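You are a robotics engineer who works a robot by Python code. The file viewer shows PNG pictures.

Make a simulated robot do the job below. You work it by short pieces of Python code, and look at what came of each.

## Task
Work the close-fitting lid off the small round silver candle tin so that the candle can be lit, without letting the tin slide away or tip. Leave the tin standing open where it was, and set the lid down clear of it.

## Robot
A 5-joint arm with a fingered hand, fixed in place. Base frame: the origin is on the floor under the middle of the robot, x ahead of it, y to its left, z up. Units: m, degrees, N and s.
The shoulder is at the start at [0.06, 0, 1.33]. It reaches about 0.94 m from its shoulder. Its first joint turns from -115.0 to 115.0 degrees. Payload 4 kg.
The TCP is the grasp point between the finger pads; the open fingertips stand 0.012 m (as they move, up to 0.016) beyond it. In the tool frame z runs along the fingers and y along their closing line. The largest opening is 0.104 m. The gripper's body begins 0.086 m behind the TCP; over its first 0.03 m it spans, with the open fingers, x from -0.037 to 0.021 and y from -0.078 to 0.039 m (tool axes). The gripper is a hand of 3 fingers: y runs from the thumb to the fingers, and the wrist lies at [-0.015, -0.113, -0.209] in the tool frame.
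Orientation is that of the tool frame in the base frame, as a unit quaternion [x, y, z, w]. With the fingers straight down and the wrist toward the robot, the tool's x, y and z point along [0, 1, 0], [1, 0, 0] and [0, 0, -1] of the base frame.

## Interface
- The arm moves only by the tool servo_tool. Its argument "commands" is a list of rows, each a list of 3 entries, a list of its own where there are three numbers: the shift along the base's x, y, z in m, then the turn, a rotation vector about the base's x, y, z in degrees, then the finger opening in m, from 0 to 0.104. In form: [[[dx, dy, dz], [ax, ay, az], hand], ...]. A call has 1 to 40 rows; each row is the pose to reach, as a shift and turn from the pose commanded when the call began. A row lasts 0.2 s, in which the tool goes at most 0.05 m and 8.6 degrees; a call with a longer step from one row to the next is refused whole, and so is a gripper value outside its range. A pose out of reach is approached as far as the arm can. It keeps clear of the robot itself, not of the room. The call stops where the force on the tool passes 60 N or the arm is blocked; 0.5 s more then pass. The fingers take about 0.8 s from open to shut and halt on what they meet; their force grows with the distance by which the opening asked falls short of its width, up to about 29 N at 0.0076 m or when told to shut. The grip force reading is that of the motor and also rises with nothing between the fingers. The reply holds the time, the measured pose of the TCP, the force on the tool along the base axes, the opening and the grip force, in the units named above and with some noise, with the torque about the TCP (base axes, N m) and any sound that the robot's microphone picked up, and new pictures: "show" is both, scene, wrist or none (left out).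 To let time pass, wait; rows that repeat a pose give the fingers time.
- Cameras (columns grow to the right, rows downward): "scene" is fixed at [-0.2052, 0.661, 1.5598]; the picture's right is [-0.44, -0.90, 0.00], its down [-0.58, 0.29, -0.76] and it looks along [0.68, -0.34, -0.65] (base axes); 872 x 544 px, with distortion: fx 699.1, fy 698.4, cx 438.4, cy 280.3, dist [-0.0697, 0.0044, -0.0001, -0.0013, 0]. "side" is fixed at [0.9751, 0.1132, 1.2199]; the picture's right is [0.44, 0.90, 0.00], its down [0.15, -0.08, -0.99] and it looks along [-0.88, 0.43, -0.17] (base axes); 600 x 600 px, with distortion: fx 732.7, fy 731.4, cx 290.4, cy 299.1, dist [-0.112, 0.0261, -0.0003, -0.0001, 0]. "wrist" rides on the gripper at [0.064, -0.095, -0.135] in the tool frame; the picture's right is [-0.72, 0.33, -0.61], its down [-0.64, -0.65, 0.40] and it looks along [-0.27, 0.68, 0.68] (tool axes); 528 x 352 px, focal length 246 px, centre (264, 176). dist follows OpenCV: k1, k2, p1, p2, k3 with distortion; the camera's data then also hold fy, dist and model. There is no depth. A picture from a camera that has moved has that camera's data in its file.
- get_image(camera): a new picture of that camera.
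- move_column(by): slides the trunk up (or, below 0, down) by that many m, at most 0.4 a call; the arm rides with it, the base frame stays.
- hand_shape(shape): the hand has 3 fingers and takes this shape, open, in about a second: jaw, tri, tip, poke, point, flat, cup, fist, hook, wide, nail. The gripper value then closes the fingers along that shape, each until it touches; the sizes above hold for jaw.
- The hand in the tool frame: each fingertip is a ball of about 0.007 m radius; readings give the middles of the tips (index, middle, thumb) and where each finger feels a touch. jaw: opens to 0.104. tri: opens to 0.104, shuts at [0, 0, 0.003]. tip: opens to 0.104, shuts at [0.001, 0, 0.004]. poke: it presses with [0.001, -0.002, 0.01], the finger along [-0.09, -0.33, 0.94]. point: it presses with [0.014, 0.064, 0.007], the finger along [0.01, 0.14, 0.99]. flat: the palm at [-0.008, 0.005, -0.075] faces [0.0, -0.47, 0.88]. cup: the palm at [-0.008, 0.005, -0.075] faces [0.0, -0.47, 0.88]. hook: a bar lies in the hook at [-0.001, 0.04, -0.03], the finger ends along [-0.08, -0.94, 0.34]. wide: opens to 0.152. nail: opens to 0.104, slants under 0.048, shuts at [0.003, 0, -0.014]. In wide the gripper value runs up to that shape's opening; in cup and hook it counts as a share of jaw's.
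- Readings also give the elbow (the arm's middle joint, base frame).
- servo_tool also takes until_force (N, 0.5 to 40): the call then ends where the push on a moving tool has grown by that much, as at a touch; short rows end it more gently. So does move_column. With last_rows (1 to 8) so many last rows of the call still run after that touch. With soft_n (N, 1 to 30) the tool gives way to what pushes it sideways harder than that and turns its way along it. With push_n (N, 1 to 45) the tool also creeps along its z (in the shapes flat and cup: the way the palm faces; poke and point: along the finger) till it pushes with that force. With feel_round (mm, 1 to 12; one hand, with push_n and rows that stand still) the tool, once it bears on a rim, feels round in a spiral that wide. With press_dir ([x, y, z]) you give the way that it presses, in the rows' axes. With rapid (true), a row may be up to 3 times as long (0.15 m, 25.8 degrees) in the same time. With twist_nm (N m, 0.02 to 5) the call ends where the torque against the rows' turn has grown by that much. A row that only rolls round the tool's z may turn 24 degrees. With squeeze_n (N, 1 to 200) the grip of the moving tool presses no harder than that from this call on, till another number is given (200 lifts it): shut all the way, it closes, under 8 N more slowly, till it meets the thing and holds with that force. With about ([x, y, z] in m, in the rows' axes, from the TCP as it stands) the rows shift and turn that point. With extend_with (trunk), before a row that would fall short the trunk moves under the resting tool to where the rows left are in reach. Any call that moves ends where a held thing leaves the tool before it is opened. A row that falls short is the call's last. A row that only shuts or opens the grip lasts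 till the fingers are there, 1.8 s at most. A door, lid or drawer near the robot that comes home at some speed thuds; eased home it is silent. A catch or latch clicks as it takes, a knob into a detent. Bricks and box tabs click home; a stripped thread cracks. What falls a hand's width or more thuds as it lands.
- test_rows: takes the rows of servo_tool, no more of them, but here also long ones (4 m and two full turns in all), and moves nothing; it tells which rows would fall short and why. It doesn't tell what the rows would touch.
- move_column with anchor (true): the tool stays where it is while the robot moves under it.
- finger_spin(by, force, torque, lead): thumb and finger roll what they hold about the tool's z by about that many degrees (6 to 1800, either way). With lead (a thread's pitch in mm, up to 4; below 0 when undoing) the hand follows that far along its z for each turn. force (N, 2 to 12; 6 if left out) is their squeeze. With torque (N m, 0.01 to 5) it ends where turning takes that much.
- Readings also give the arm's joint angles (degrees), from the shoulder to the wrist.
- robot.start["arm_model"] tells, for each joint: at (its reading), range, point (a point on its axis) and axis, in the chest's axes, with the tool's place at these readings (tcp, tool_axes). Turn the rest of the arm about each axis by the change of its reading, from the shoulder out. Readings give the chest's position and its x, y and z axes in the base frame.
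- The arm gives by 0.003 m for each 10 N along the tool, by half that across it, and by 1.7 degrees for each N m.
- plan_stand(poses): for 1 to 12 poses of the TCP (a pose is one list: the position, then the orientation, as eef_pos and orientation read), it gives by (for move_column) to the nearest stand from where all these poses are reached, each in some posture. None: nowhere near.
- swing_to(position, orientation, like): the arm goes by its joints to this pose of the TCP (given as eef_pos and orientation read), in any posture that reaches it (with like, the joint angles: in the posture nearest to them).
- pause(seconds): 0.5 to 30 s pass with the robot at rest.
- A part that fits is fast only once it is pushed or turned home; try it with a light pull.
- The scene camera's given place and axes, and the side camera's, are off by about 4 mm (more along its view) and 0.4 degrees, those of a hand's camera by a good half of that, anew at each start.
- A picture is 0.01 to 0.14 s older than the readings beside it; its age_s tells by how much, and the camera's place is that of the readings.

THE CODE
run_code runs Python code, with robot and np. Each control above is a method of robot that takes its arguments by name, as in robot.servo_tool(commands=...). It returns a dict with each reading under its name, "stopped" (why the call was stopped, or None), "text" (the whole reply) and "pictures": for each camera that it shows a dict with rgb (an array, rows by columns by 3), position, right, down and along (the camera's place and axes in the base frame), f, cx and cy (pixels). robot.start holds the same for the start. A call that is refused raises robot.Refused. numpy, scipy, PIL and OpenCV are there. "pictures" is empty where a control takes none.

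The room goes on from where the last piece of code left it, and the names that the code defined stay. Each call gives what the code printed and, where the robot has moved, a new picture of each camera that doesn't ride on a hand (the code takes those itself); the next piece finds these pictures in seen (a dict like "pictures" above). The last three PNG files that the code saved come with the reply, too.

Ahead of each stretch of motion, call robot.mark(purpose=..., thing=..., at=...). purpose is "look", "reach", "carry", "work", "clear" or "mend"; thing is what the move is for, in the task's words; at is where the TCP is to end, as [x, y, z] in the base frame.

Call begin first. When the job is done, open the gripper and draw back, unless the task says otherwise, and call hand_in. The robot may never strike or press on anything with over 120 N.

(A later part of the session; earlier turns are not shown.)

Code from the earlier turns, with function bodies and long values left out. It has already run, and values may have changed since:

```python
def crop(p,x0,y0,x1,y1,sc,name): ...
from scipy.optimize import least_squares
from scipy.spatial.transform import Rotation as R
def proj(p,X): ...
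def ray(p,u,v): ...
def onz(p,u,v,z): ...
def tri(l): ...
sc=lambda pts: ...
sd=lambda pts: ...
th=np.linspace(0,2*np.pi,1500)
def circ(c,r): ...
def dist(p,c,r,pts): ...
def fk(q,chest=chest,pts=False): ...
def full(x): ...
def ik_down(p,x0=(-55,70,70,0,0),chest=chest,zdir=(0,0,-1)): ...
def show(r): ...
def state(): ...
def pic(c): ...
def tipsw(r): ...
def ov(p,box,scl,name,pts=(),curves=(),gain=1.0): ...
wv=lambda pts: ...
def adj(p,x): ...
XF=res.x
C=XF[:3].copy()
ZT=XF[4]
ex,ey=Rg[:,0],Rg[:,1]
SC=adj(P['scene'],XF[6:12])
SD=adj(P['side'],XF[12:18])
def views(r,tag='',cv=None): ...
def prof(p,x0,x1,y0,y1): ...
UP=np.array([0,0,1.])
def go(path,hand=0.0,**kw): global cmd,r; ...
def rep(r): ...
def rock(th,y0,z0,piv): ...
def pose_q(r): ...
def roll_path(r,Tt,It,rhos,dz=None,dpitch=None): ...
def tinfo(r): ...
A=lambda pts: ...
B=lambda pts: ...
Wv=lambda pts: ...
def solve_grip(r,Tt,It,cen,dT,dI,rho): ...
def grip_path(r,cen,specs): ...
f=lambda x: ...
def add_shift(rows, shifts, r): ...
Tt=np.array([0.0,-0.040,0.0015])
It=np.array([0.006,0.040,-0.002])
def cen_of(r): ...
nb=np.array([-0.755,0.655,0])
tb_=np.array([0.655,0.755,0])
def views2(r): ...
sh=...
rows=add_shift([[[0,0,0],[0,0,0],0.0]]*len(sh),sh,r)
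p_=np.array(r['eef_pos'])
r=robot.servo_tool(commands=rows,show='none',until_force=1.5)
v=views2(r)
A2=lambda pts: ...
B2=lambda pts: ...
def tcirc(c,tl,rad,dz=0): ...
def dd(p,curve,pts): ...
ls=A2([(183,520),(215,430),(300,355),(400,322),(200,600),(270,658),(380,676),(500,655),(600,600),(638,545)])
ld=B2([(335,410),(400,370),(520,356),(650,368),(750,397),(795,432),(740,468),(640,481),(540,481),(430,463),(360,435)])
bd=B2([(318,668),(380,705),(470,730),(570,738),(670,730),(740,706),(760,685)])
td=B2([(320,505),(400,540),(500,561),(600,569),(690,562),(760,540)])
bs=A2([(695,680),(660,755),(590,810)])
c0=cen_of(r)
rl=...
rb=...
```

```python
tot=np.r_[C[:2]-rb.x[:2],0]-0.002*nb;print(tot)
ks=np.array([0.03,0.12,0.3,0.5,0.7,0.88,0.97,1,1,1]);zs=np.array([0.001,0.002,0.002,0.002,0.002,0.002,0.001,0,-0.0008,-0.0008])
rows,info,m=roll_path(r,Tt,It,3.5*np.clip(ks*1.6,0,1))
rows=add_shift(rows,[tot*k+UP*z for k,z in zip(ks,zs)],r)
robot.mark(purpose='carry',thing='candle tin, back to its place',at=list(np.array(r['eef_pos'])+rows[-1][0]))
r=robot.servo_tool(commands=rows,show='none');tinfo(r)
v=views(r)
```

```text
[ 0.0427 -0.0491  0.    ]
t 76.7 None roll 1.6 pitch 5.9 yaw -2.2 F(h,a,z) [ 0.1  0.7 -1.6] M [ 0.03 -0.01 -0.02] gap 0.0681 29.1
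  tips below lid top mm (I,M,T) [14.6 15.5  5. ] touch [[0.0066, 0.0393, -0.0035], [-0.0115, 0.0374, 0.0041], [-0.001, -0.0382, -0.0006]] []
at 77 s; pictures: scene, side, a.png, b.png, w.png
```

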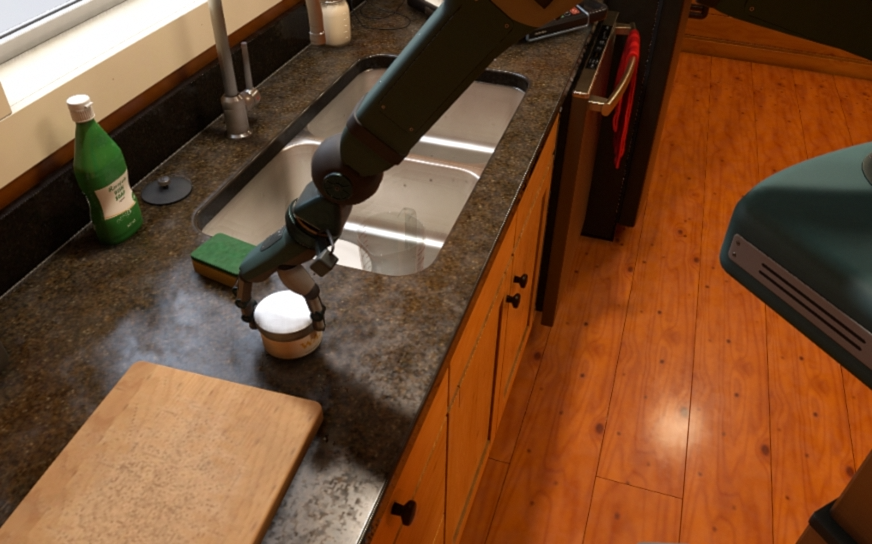

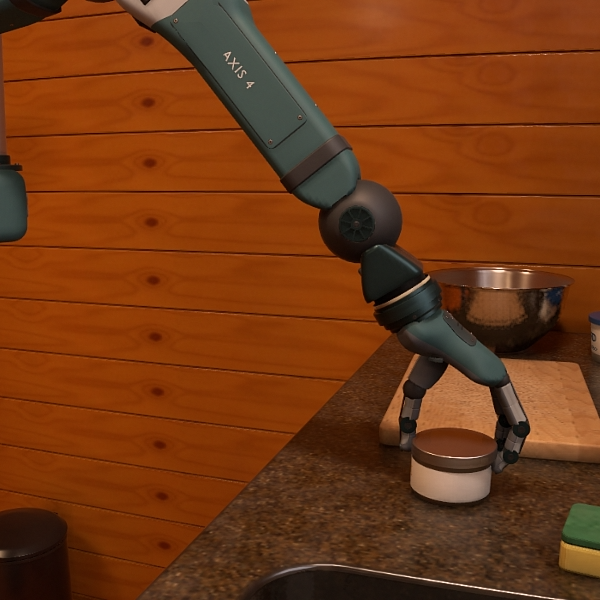

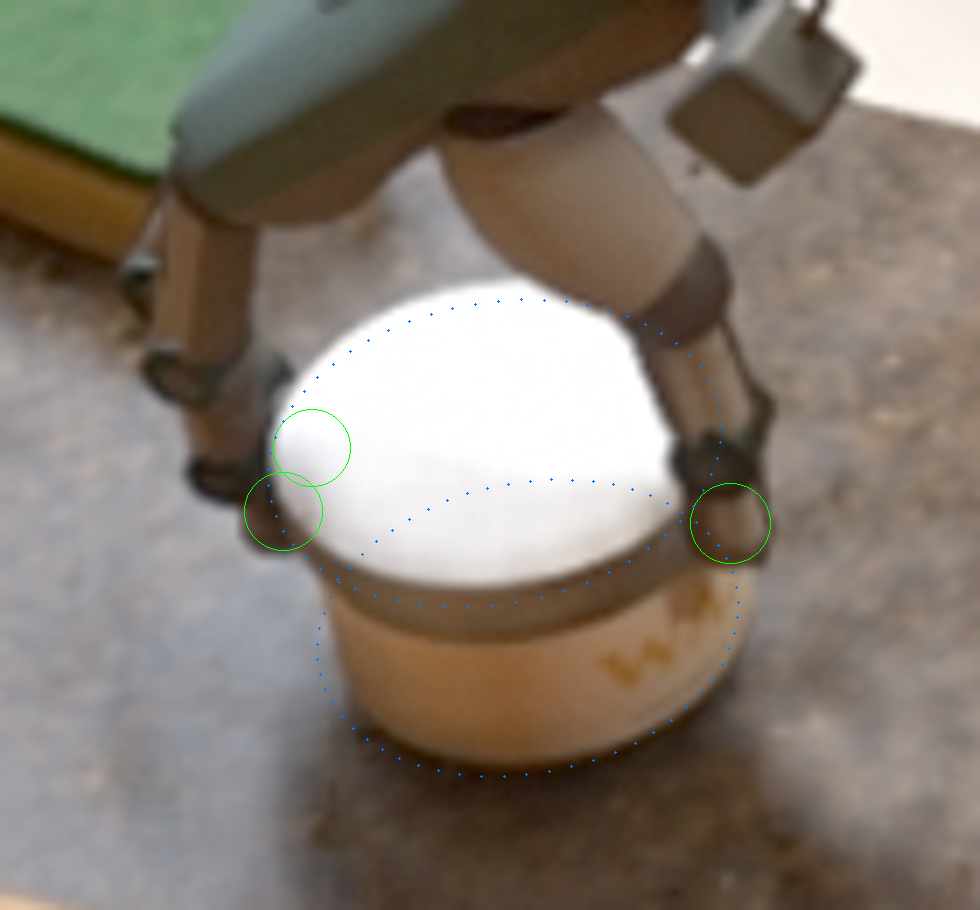

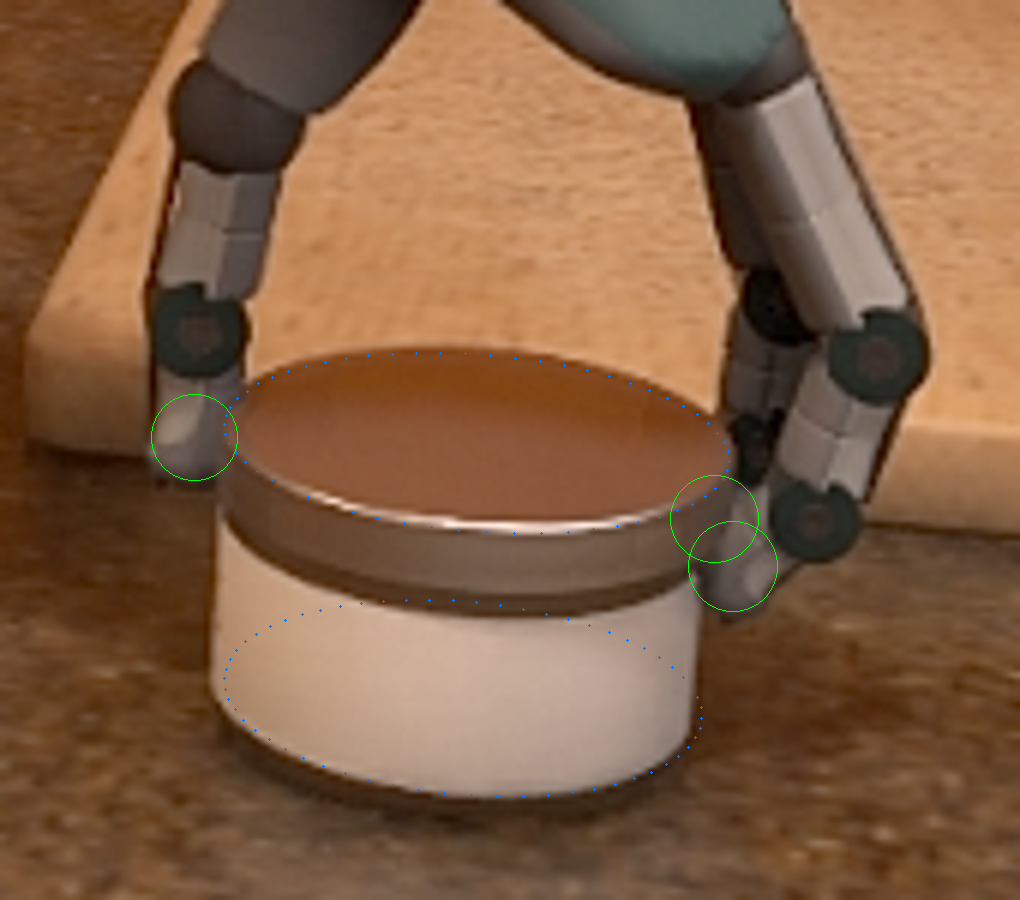

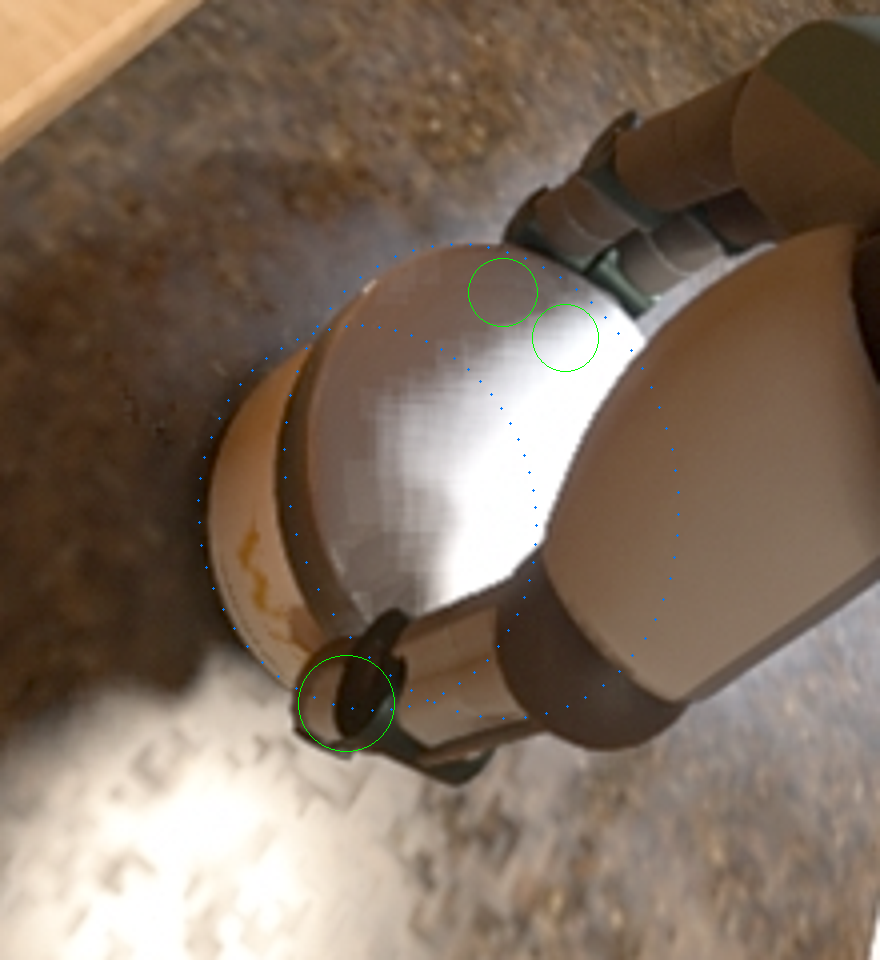

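```python
robot.mark(purpose='carry',thing='candle tin, back to its place',at=list(np.array(r['eef_pos'])+[0,0,-0.001]))
d=0.001*ey+UP*-0.001
r=robot.servo_tool(commands=[[list(d),[0,0,0],0.0],[list(d),[0,0,0],0.094]],show='none');tinfo(r)
v=views(r)
```

```text
t 78.2 None roll 1.6 pitch 5.9 yaw -2.2 F(h,a,z) [-0.3 -0.1  0.3] M [-0.02  0.   -0.04] gap 0.0959 0.0
  tips below lid top mm (I,M,T) [17.  17.8  4.8] touch None []
at 78 s; pictures: scene, side, a.png, b.png, w.png
```

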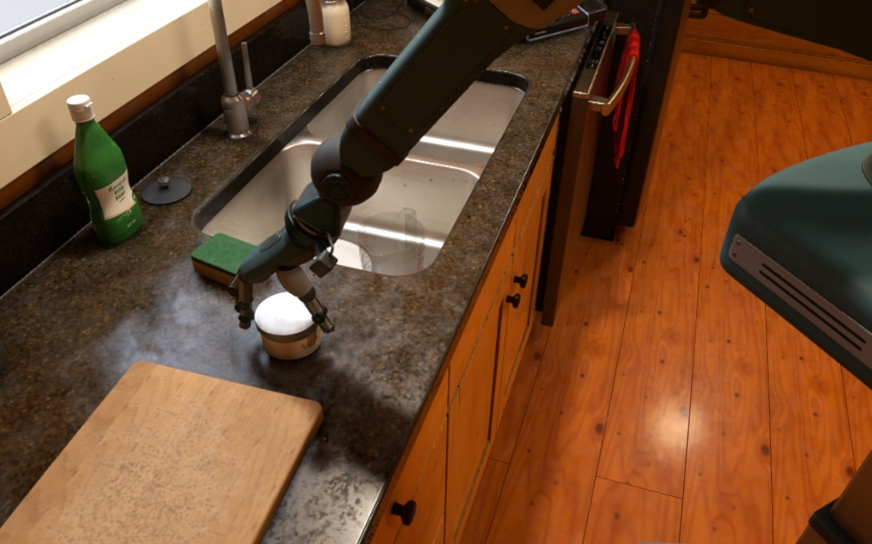

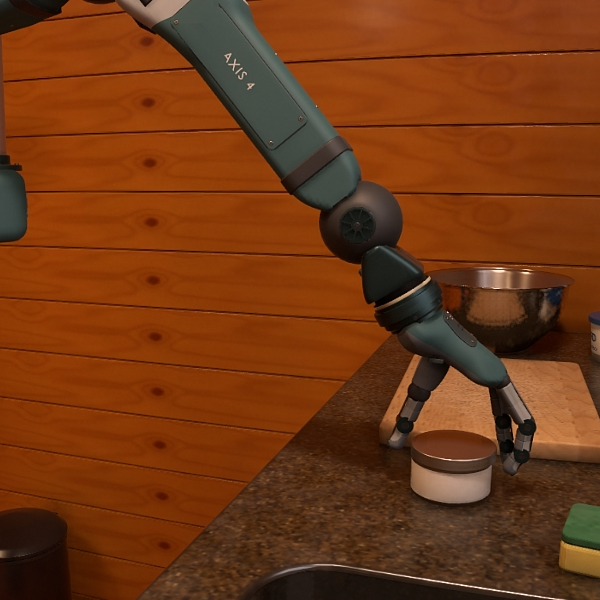

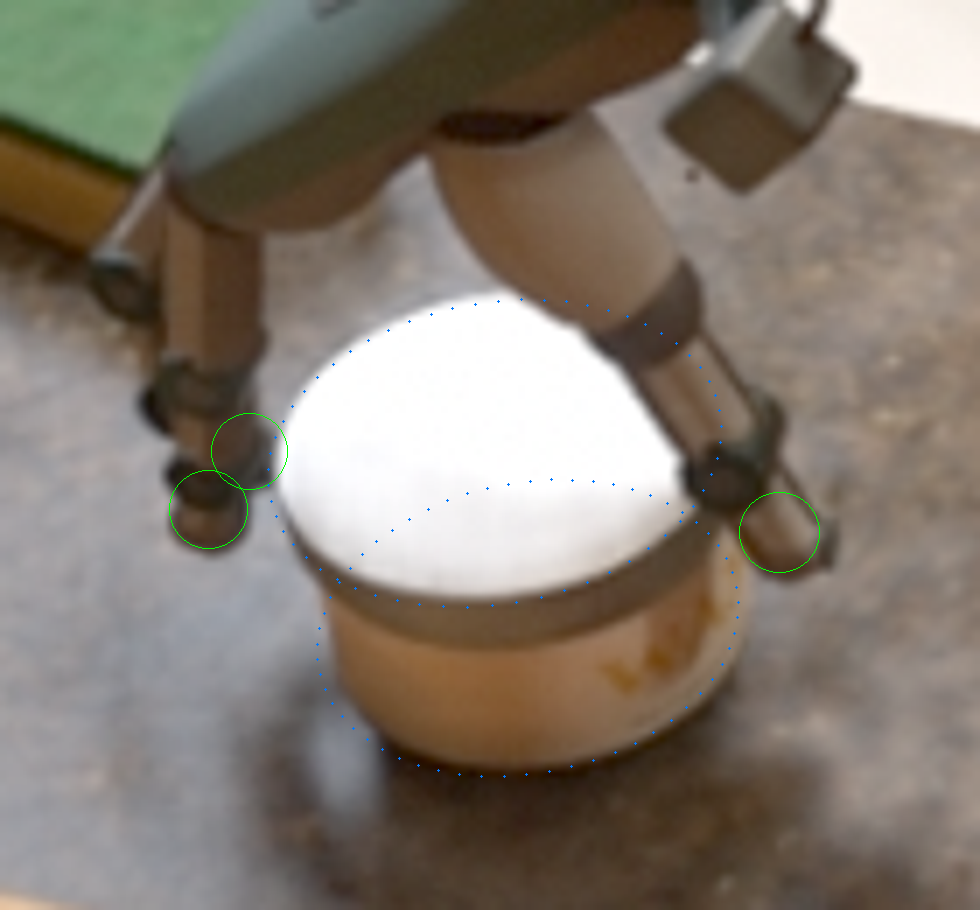

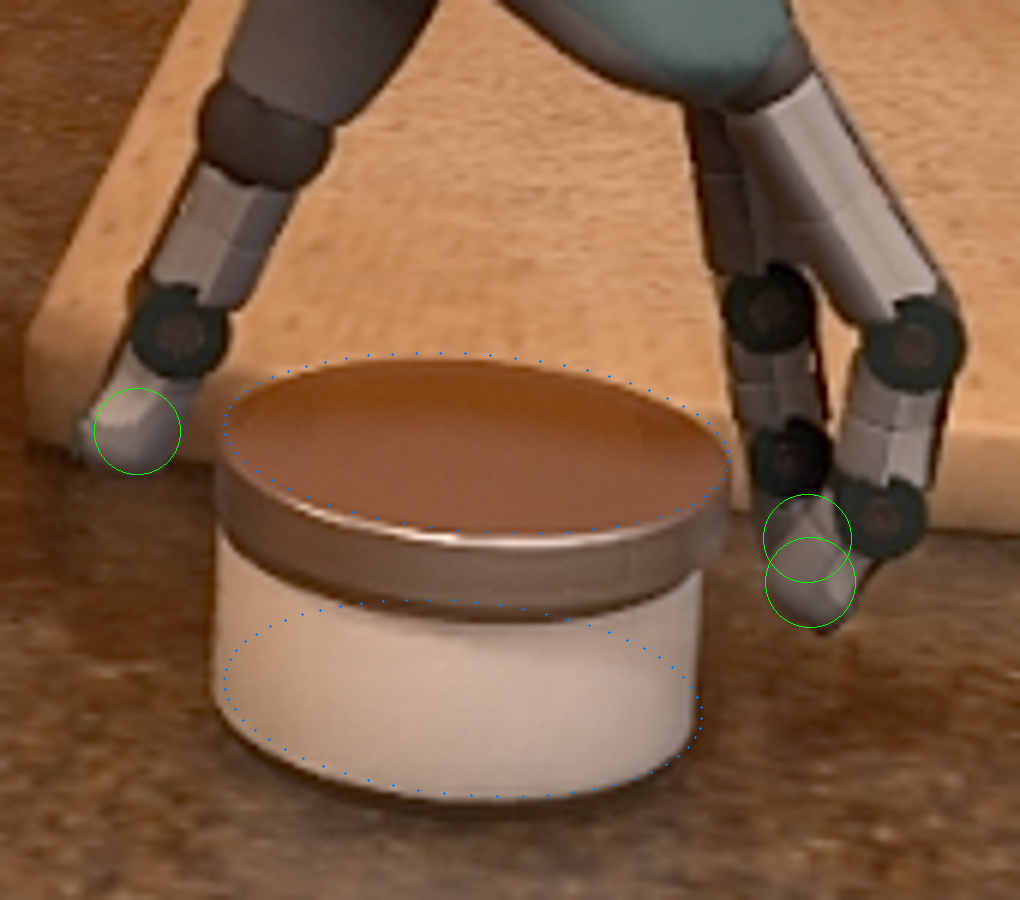

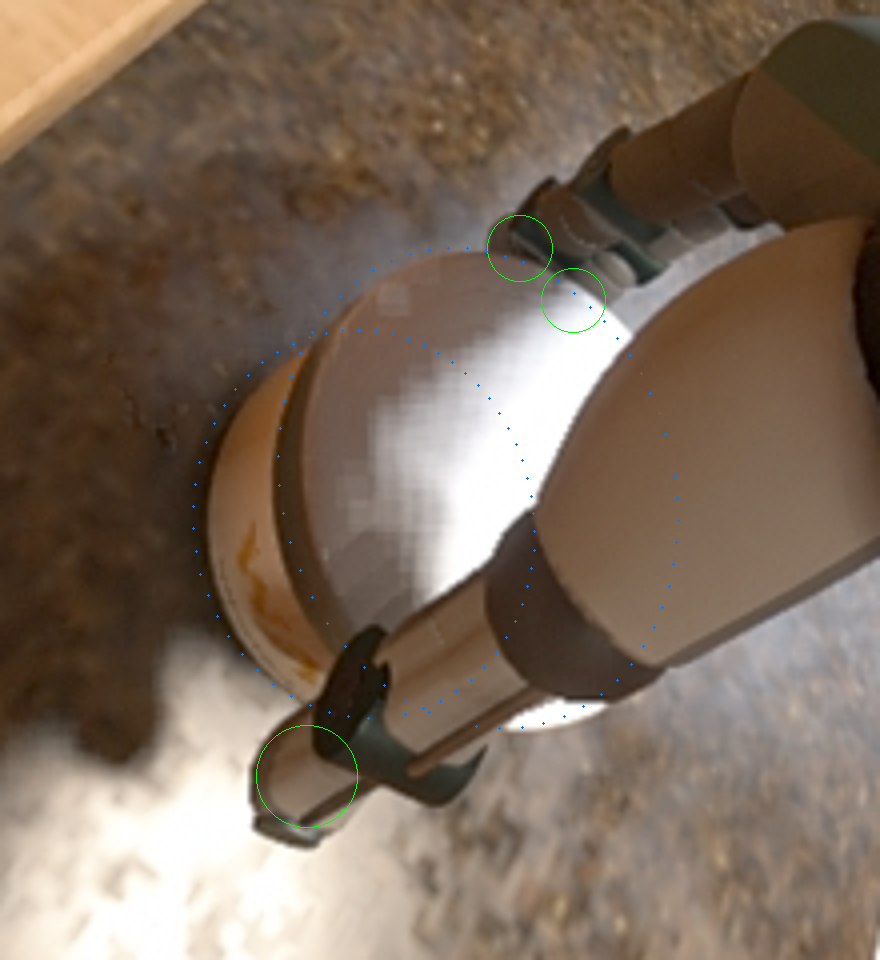

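```python
C4=C+np.array([0.0011,-0.001,0])
rows=grip_path(r,C4,[(0.005,0.012,1,0.096),(0.005,0.007,0.3,0.095),(0.005,0.005,0,0.090),(0.0045,0.0045,0,0.0),(0.0045,0.0045,0,0.0)])
robot.mark(purpose='reach',thing='lid of the candle tin',at=list(np.array(r['eef_pos'])+rows[-1][0]))
r=robot.servo_tool(commands=rows,show='none',squeeze_n=8);tinfo(r);print(r['fingertips'])
GL=np.array(r['eef_pos'])
if r.get('touch') and r['touch'][2] is not None and (r['touch'][0] is not None or r['touch'][1] is not None):
    robot.mark(purpose='work',thing='lid of the candle tin',at=list(GL+[0,0,0.007]))
    r=robot.servo_tool(commands=[[[0,0,z],[0,0,0],0.0] for z in(0.0015,0.003,0.005,0.007,0.007)],show='none');tinfo(r)
v=views(r)
```

```text
t 80.5 None roll -0.0 pitch -0.7 yaw -0.1 F(h,a,z) [-0.  -0.9  0.6] M [ 0.    0.02 -0.03] gap 0.0793 7.9
  tips below lid top mm (I,M,T) [3.6 3.4 3. ] touch [[0.0047, 0.0397, 0.0032], [-0.0095, 0.0398, 0.0045], [-0.001, -0.0418, 0.0034]] []
[[0.0061, 0.0449, 0.0042], [-0.0113, 0.0456, 0.004], [0.0001, -0.0465, 0.0025]]
t 81.8 None roll -0.0 pitch -0.7 yaw -0.1 F(h,a,z) [ 0.4 -0.5  0. ] M [ 0.01 -0.02  0.03] gap 0.0791 8.1
  tips below lid top mm (I,M,T) [-2.4 -2.6 -3. ] touch [[0.0044, 0.0387, 0.0038], [-0.0097, 0.0397, 0.0039], [-0.0007, -0.041, 0.0028]] []
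at 82 s; pictures: scene, side, a.png, b.png, w.png
```

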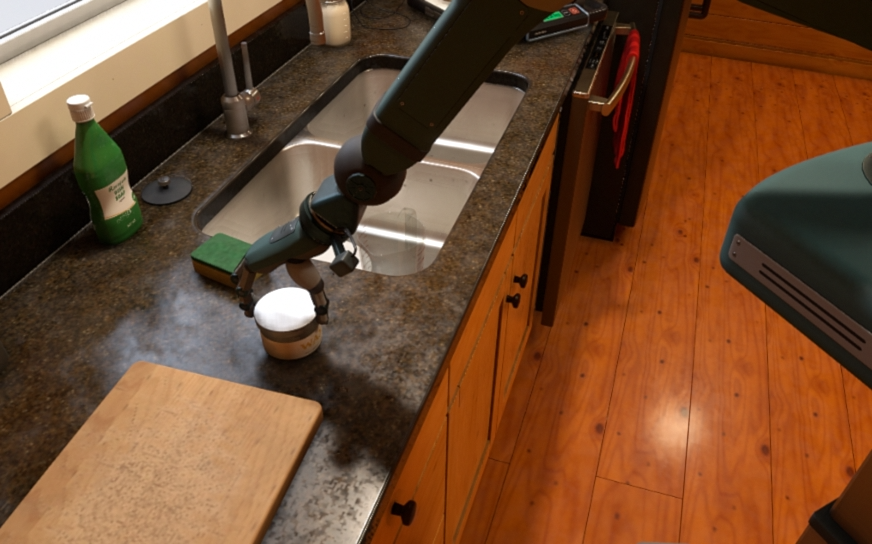

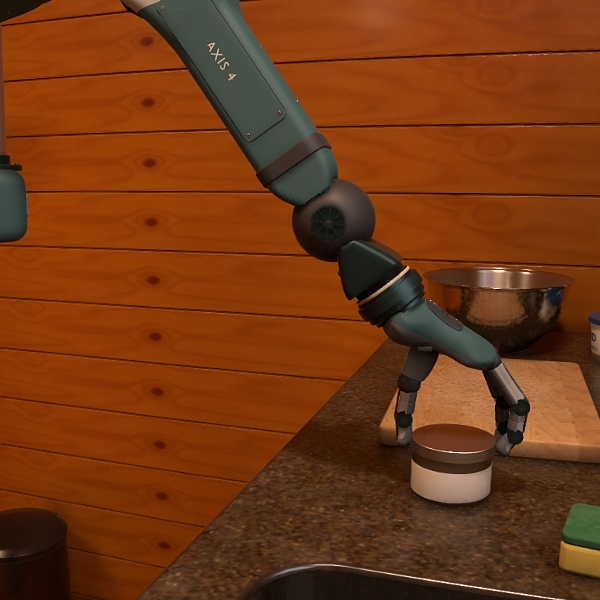

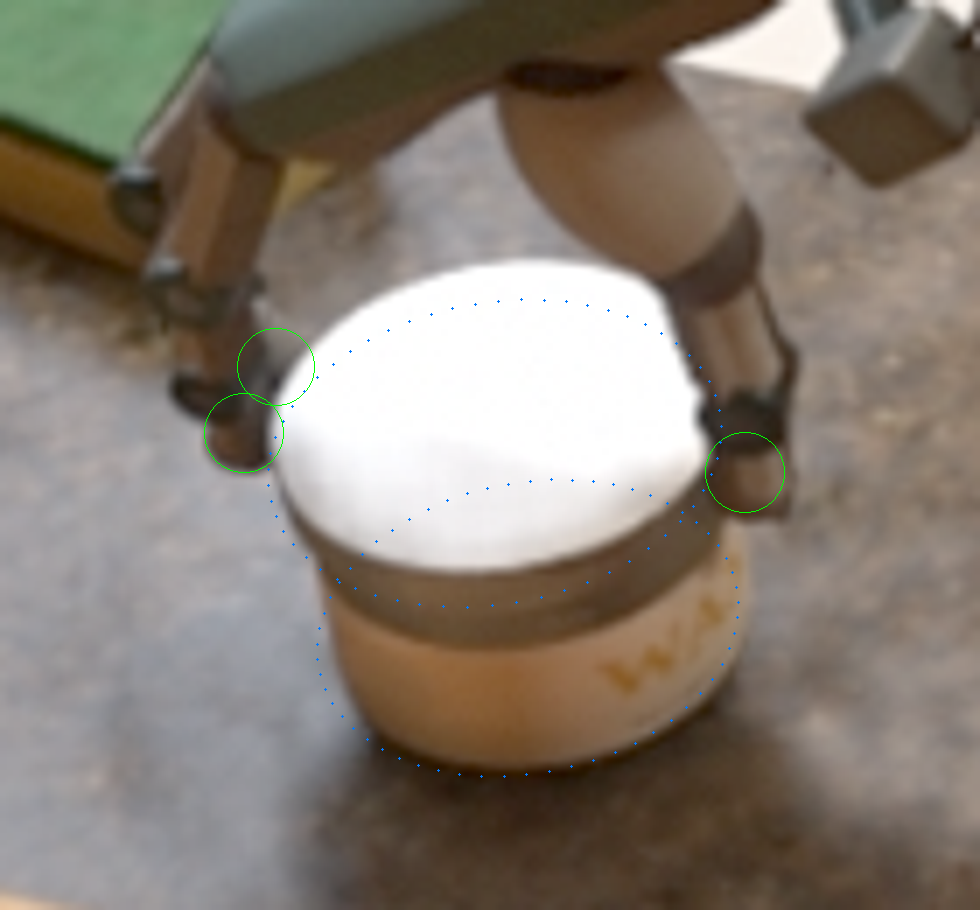

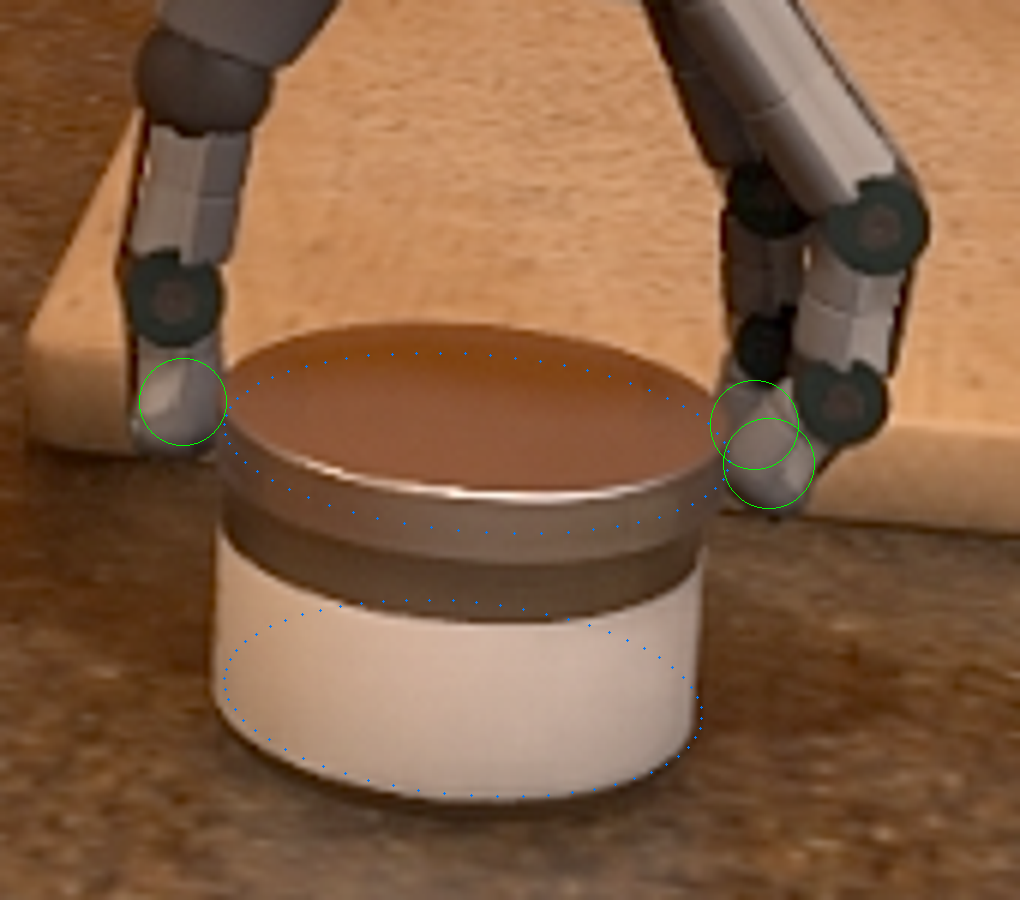

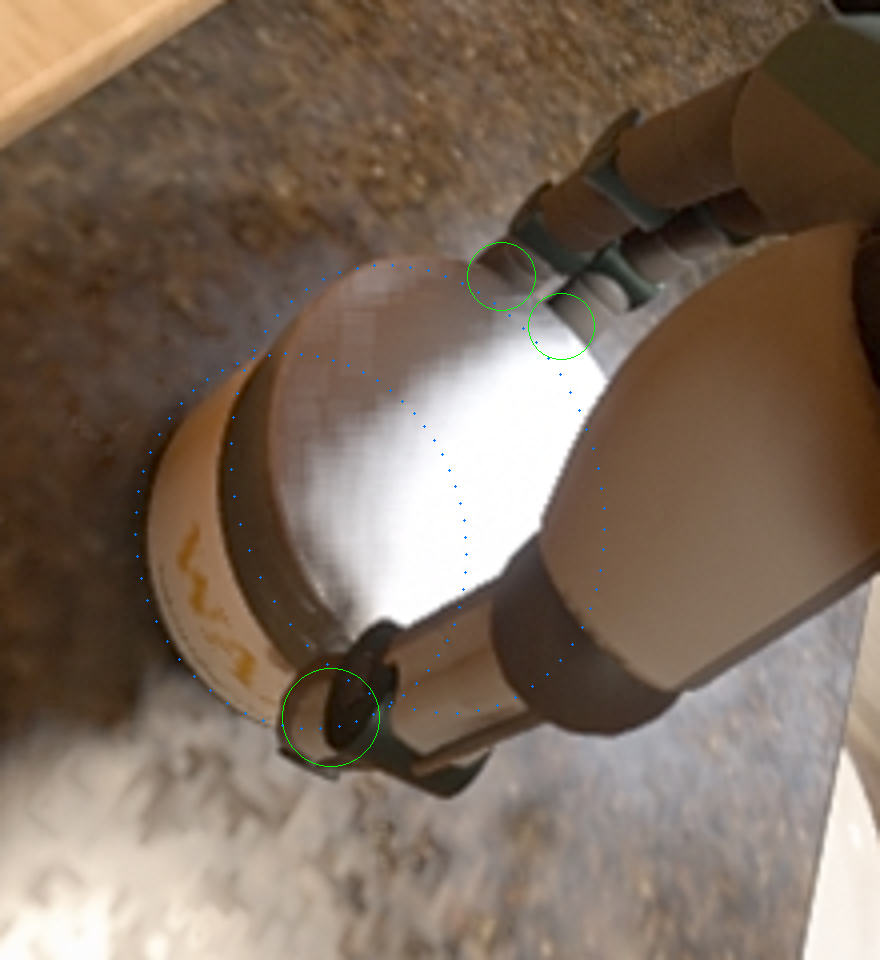

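```python
cur=np.array(r['eef_pos']);tgt=np.array([0.428,0.415,ZT+0.012]);print(GL,cur)
dxy=np.r_[(tgt-cur)[:2],0]
prof=[(0,0.008),(0,0.022),(0.1,0.033),(0.35,0.036),(0.65,0.030),(0.88,0.012),(0.98,-0.010),(1,-0.026),(1,tgt[2]+0.006-cur[2])]
rows=add_shift([[[0,0,0],[0,0,0],0.0]]*len(prof),[dxy*k+UP*z for k,z in prof],r)
txt=robot.test_rows(commands=rows)['text'];print(txt)
assert txt.startswith('every row')
robot.mark(purpose='carry',thing='lid of the candle tin',at=list(tgt))
r=robot.servo_tool(commands=rows,show='none');tinfo(r);print(r['eef_pos'])
if r['stopped'] is None:
    r=robot.servo_tool(commands=[[[0,0,-z],[0,0,0],0.0] for z in(0.002,0.004,0.006,0.008,0.010)],show='none',until_force=1.5);tinfo(r);print(r['eef_pos'])
a=dict(SC,rgb=pic('scene')['rgb']);b=dict(SD,rgb=pic('side')['rgb'])
ov(a,(235,240,435,380),5,'a.png',gain=1.5);ov(b,(260,400,520,570),4,'b.png',gain=1.5)
```

```text
[0.4453 0.5439 0.9628] [0.4441 0.5446 0.9688]
every row is in reach
fingertips at the last pose, as now bent (base frame): [[0.455, 0.451, 0.932], [0.467, 0.44, 0.932], [0.398, 0.379, 0.932]]
t 84.1 None roll -0.5 pitch -0.6 yaw -6.0 F(h,a,z) [0.5 0.1 0.2] M [-0.04  0.01  0.01] gap 0.0769 8.1
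  tips below lid top mm (I,M,T) [28.7 28.4 27.9] touch [[0.0044, 0.0386, 0.0043], [-0.0096, 0.0398, 0.0043], [-0.0013, -0.0409, 0.0027]] []
[0.4263, 0.4149, 0.9378]
t 85.6 None roll -0.5 pitch -0.7 yaw -6.0 F(h,a,z) [ 0.1 -0.1 -0.1] M [ 0.01 -0.02 -0.01] gap 0.0769 7.7
  tips below lid top mm (I,M,T) [39.9 39.6 39.3] touch [[0.0044, 0.0397, 0.004], [-0.01, 0.0397, 0.0036], [-0.0009, -0.0421, 0.003]] []
[0.4297, 0.4135, 0.9265]
at 86 s; pictures: scene, side, a.png, b.png
```

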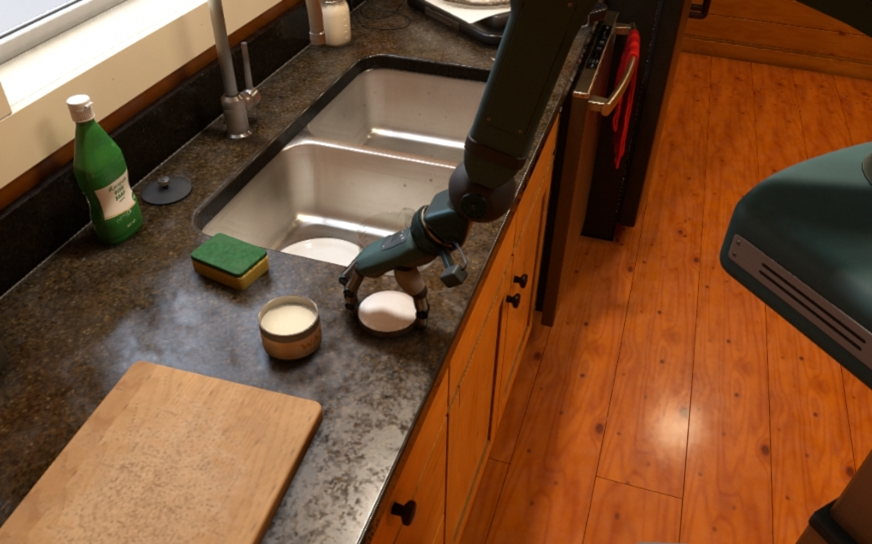

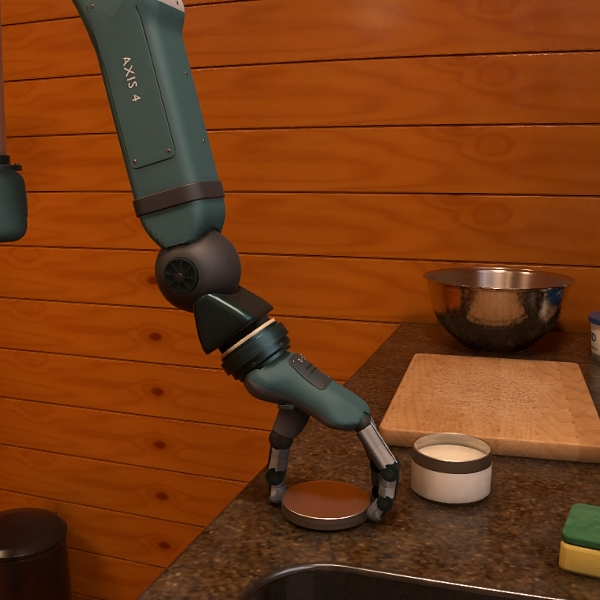

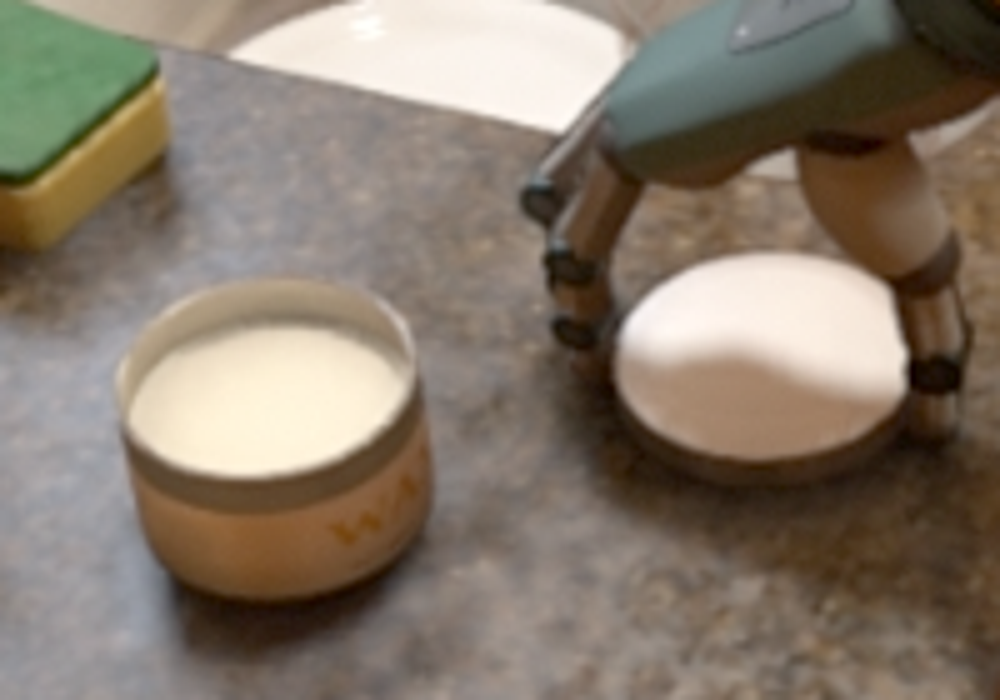

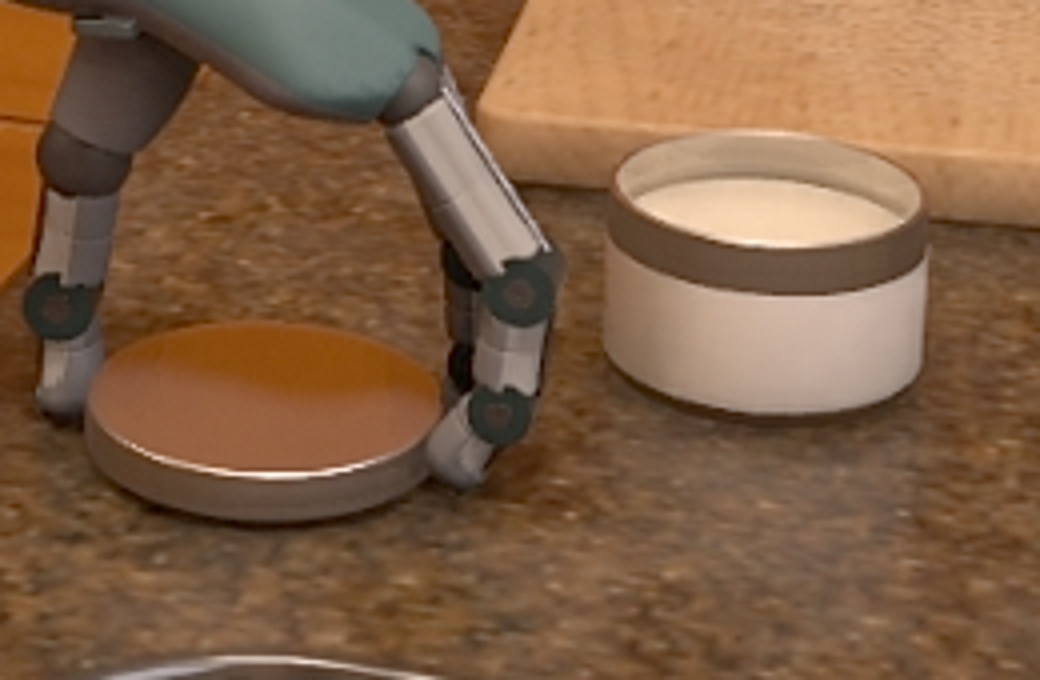

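```python
robot.mark(purpose='carry',thing='lid of the candle tin',at=[0.429,0.414,0.925])
r=robot.servo_tool(commands=[[[0,0,-z],[0,0,0],0.0] for z in(0.001,0.002,0.003,0.004,0.005)],show='none',until_force=1.2);tinfo(r);print(r['eef_pos'])
if r['stopped'] or r['force'][2]>1:
    cur=np.array(r['eef_pos']);rad=np.r_[cur[:2]-[0.06,0],0];rad/=np.linalg.norm(rad)
    pth=[(0,0.0005,0.096),(0,0.008,0.100),(0,0.03,0.104),(0.012,0.065,0.104),(0.035,0.10,0.104),(0.055,0.125,0.104),(0.062,0.133,0.104)]
    rows=[[list(-rad*b+UP*z),[0,0,0],o] for b,z,o in pth]
    txt=robot.test_rows(commands=rows)['text'];print(txt)
    robot.mark(purpose='clear',thing='lid of the candle tin',at=list(cur+rows[-1][0]))
    r=robot.servo_tool(commands=rows,show='none');tinfo(r);print(r['eef_pos'])
a=dict(SC,rgb=pic('scene')['rgb']);b=dict(SD,rgb=pic('side')['rgb'])
cv=[circ(C-[0,0,0.001],0.039),circ([C[0],C[1],ZT],0.0384)]
ov(a,(235,240,435,380),5,'a.png',curves=cv,gain=1.5);ov(b,(260,400,520,570),4,'b.png',curves=cv,gain=1.5)
```

```text
t 86.6 stopped in row 3: the force on the tool changed by as much as was asked; the commanded pose now lies on the row's line, as far along as the tool got roll -0.5 pitch -0.7 yaw -6.0 F(h,a,z) [-0.1 -0.4  0.4] M [-0.03 -0.08 -0.01] gap 0.0769 7.7
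  tips below lid top mm (I,M,T) [40.2 39.9 39.6] touch [[0.0033, 0.0389, 0.0046], [-0.0097, 0.0413, 0.0045], [-0.0006, -0.042, 0.0031]] [('stopped in row 3', "the force on the tool changed by as much as was asked; the commanded pose now lies on the row's line, as far along as the tool got")]
[0.4295, 0.4134, 0.9262]
every row is in reach
fingertips at the last pose, as now bent (base frame): [[0.413, 0.405, 1.054], [0.426, 0.394, 1.055], [0.356, 0.334, 1.054]]
t 89.2 None roll -0.7 pitch -0.7 yaw -6.1 F(h,a,z) [-0.1 -0.6 -0.6] M [ 0.01 -0.04  0.  ] gap 0.1005 0.0
  tips below lid top mm (I,M,T) [-92.6 -92.1 -93. ] touch None []
[0.3894, 0.3689, 1.0581]
at 89 s; pictures: scene, side, a.png, b.png
```

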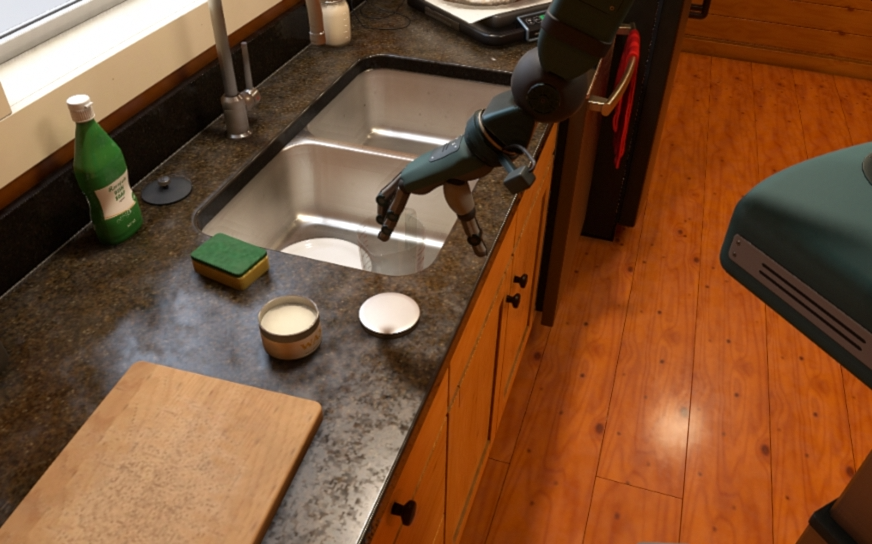

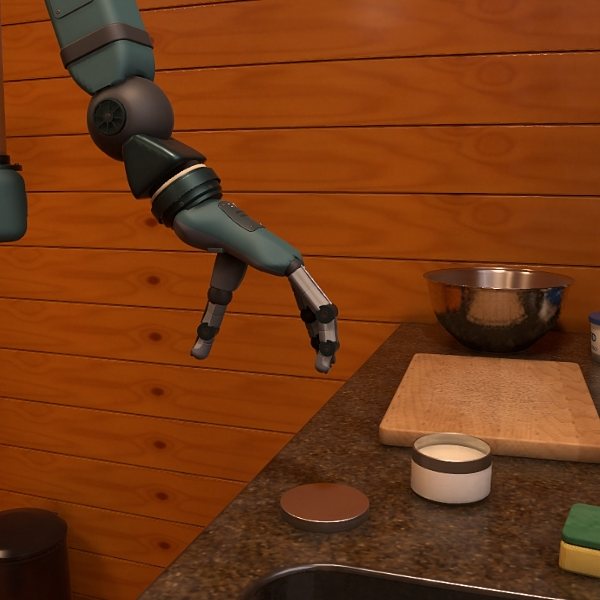

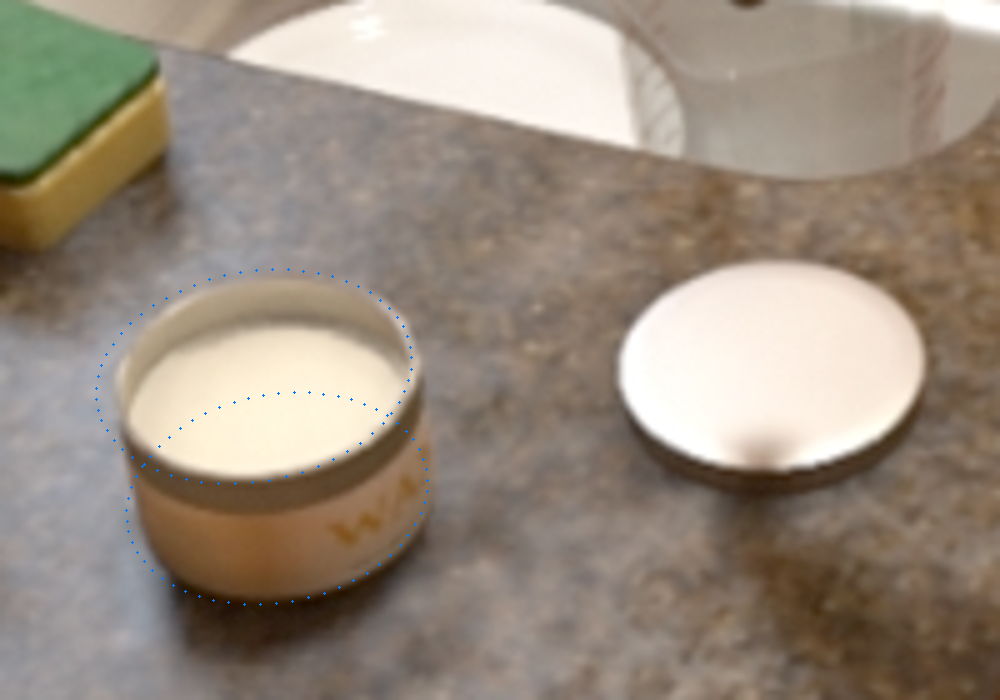

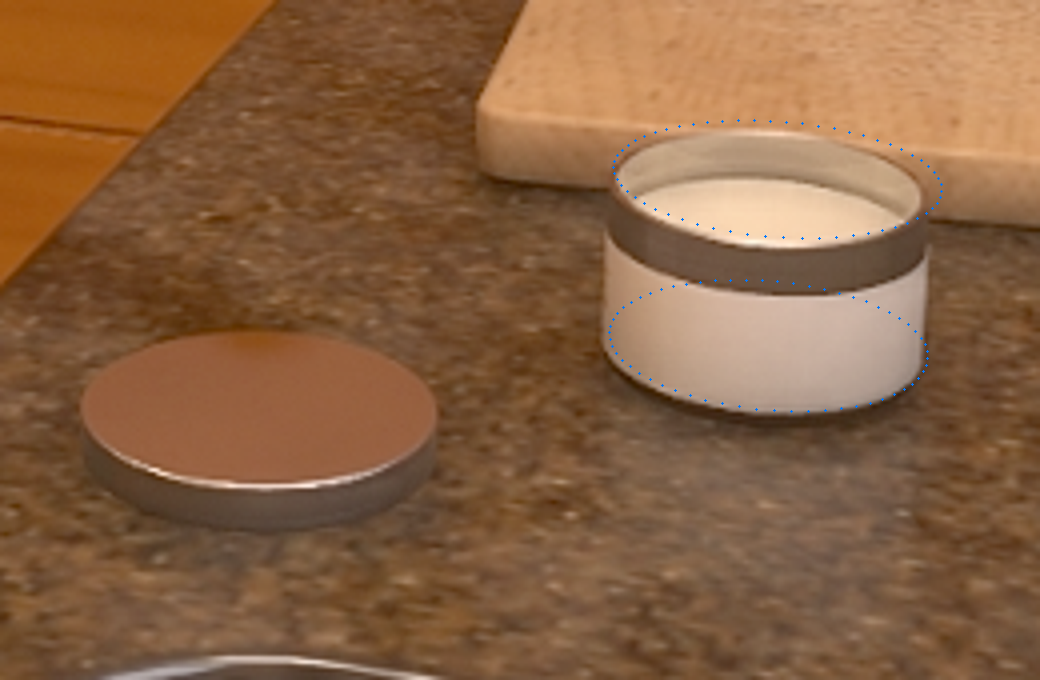

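Request:
hand_in()

```text
Handed in.
```

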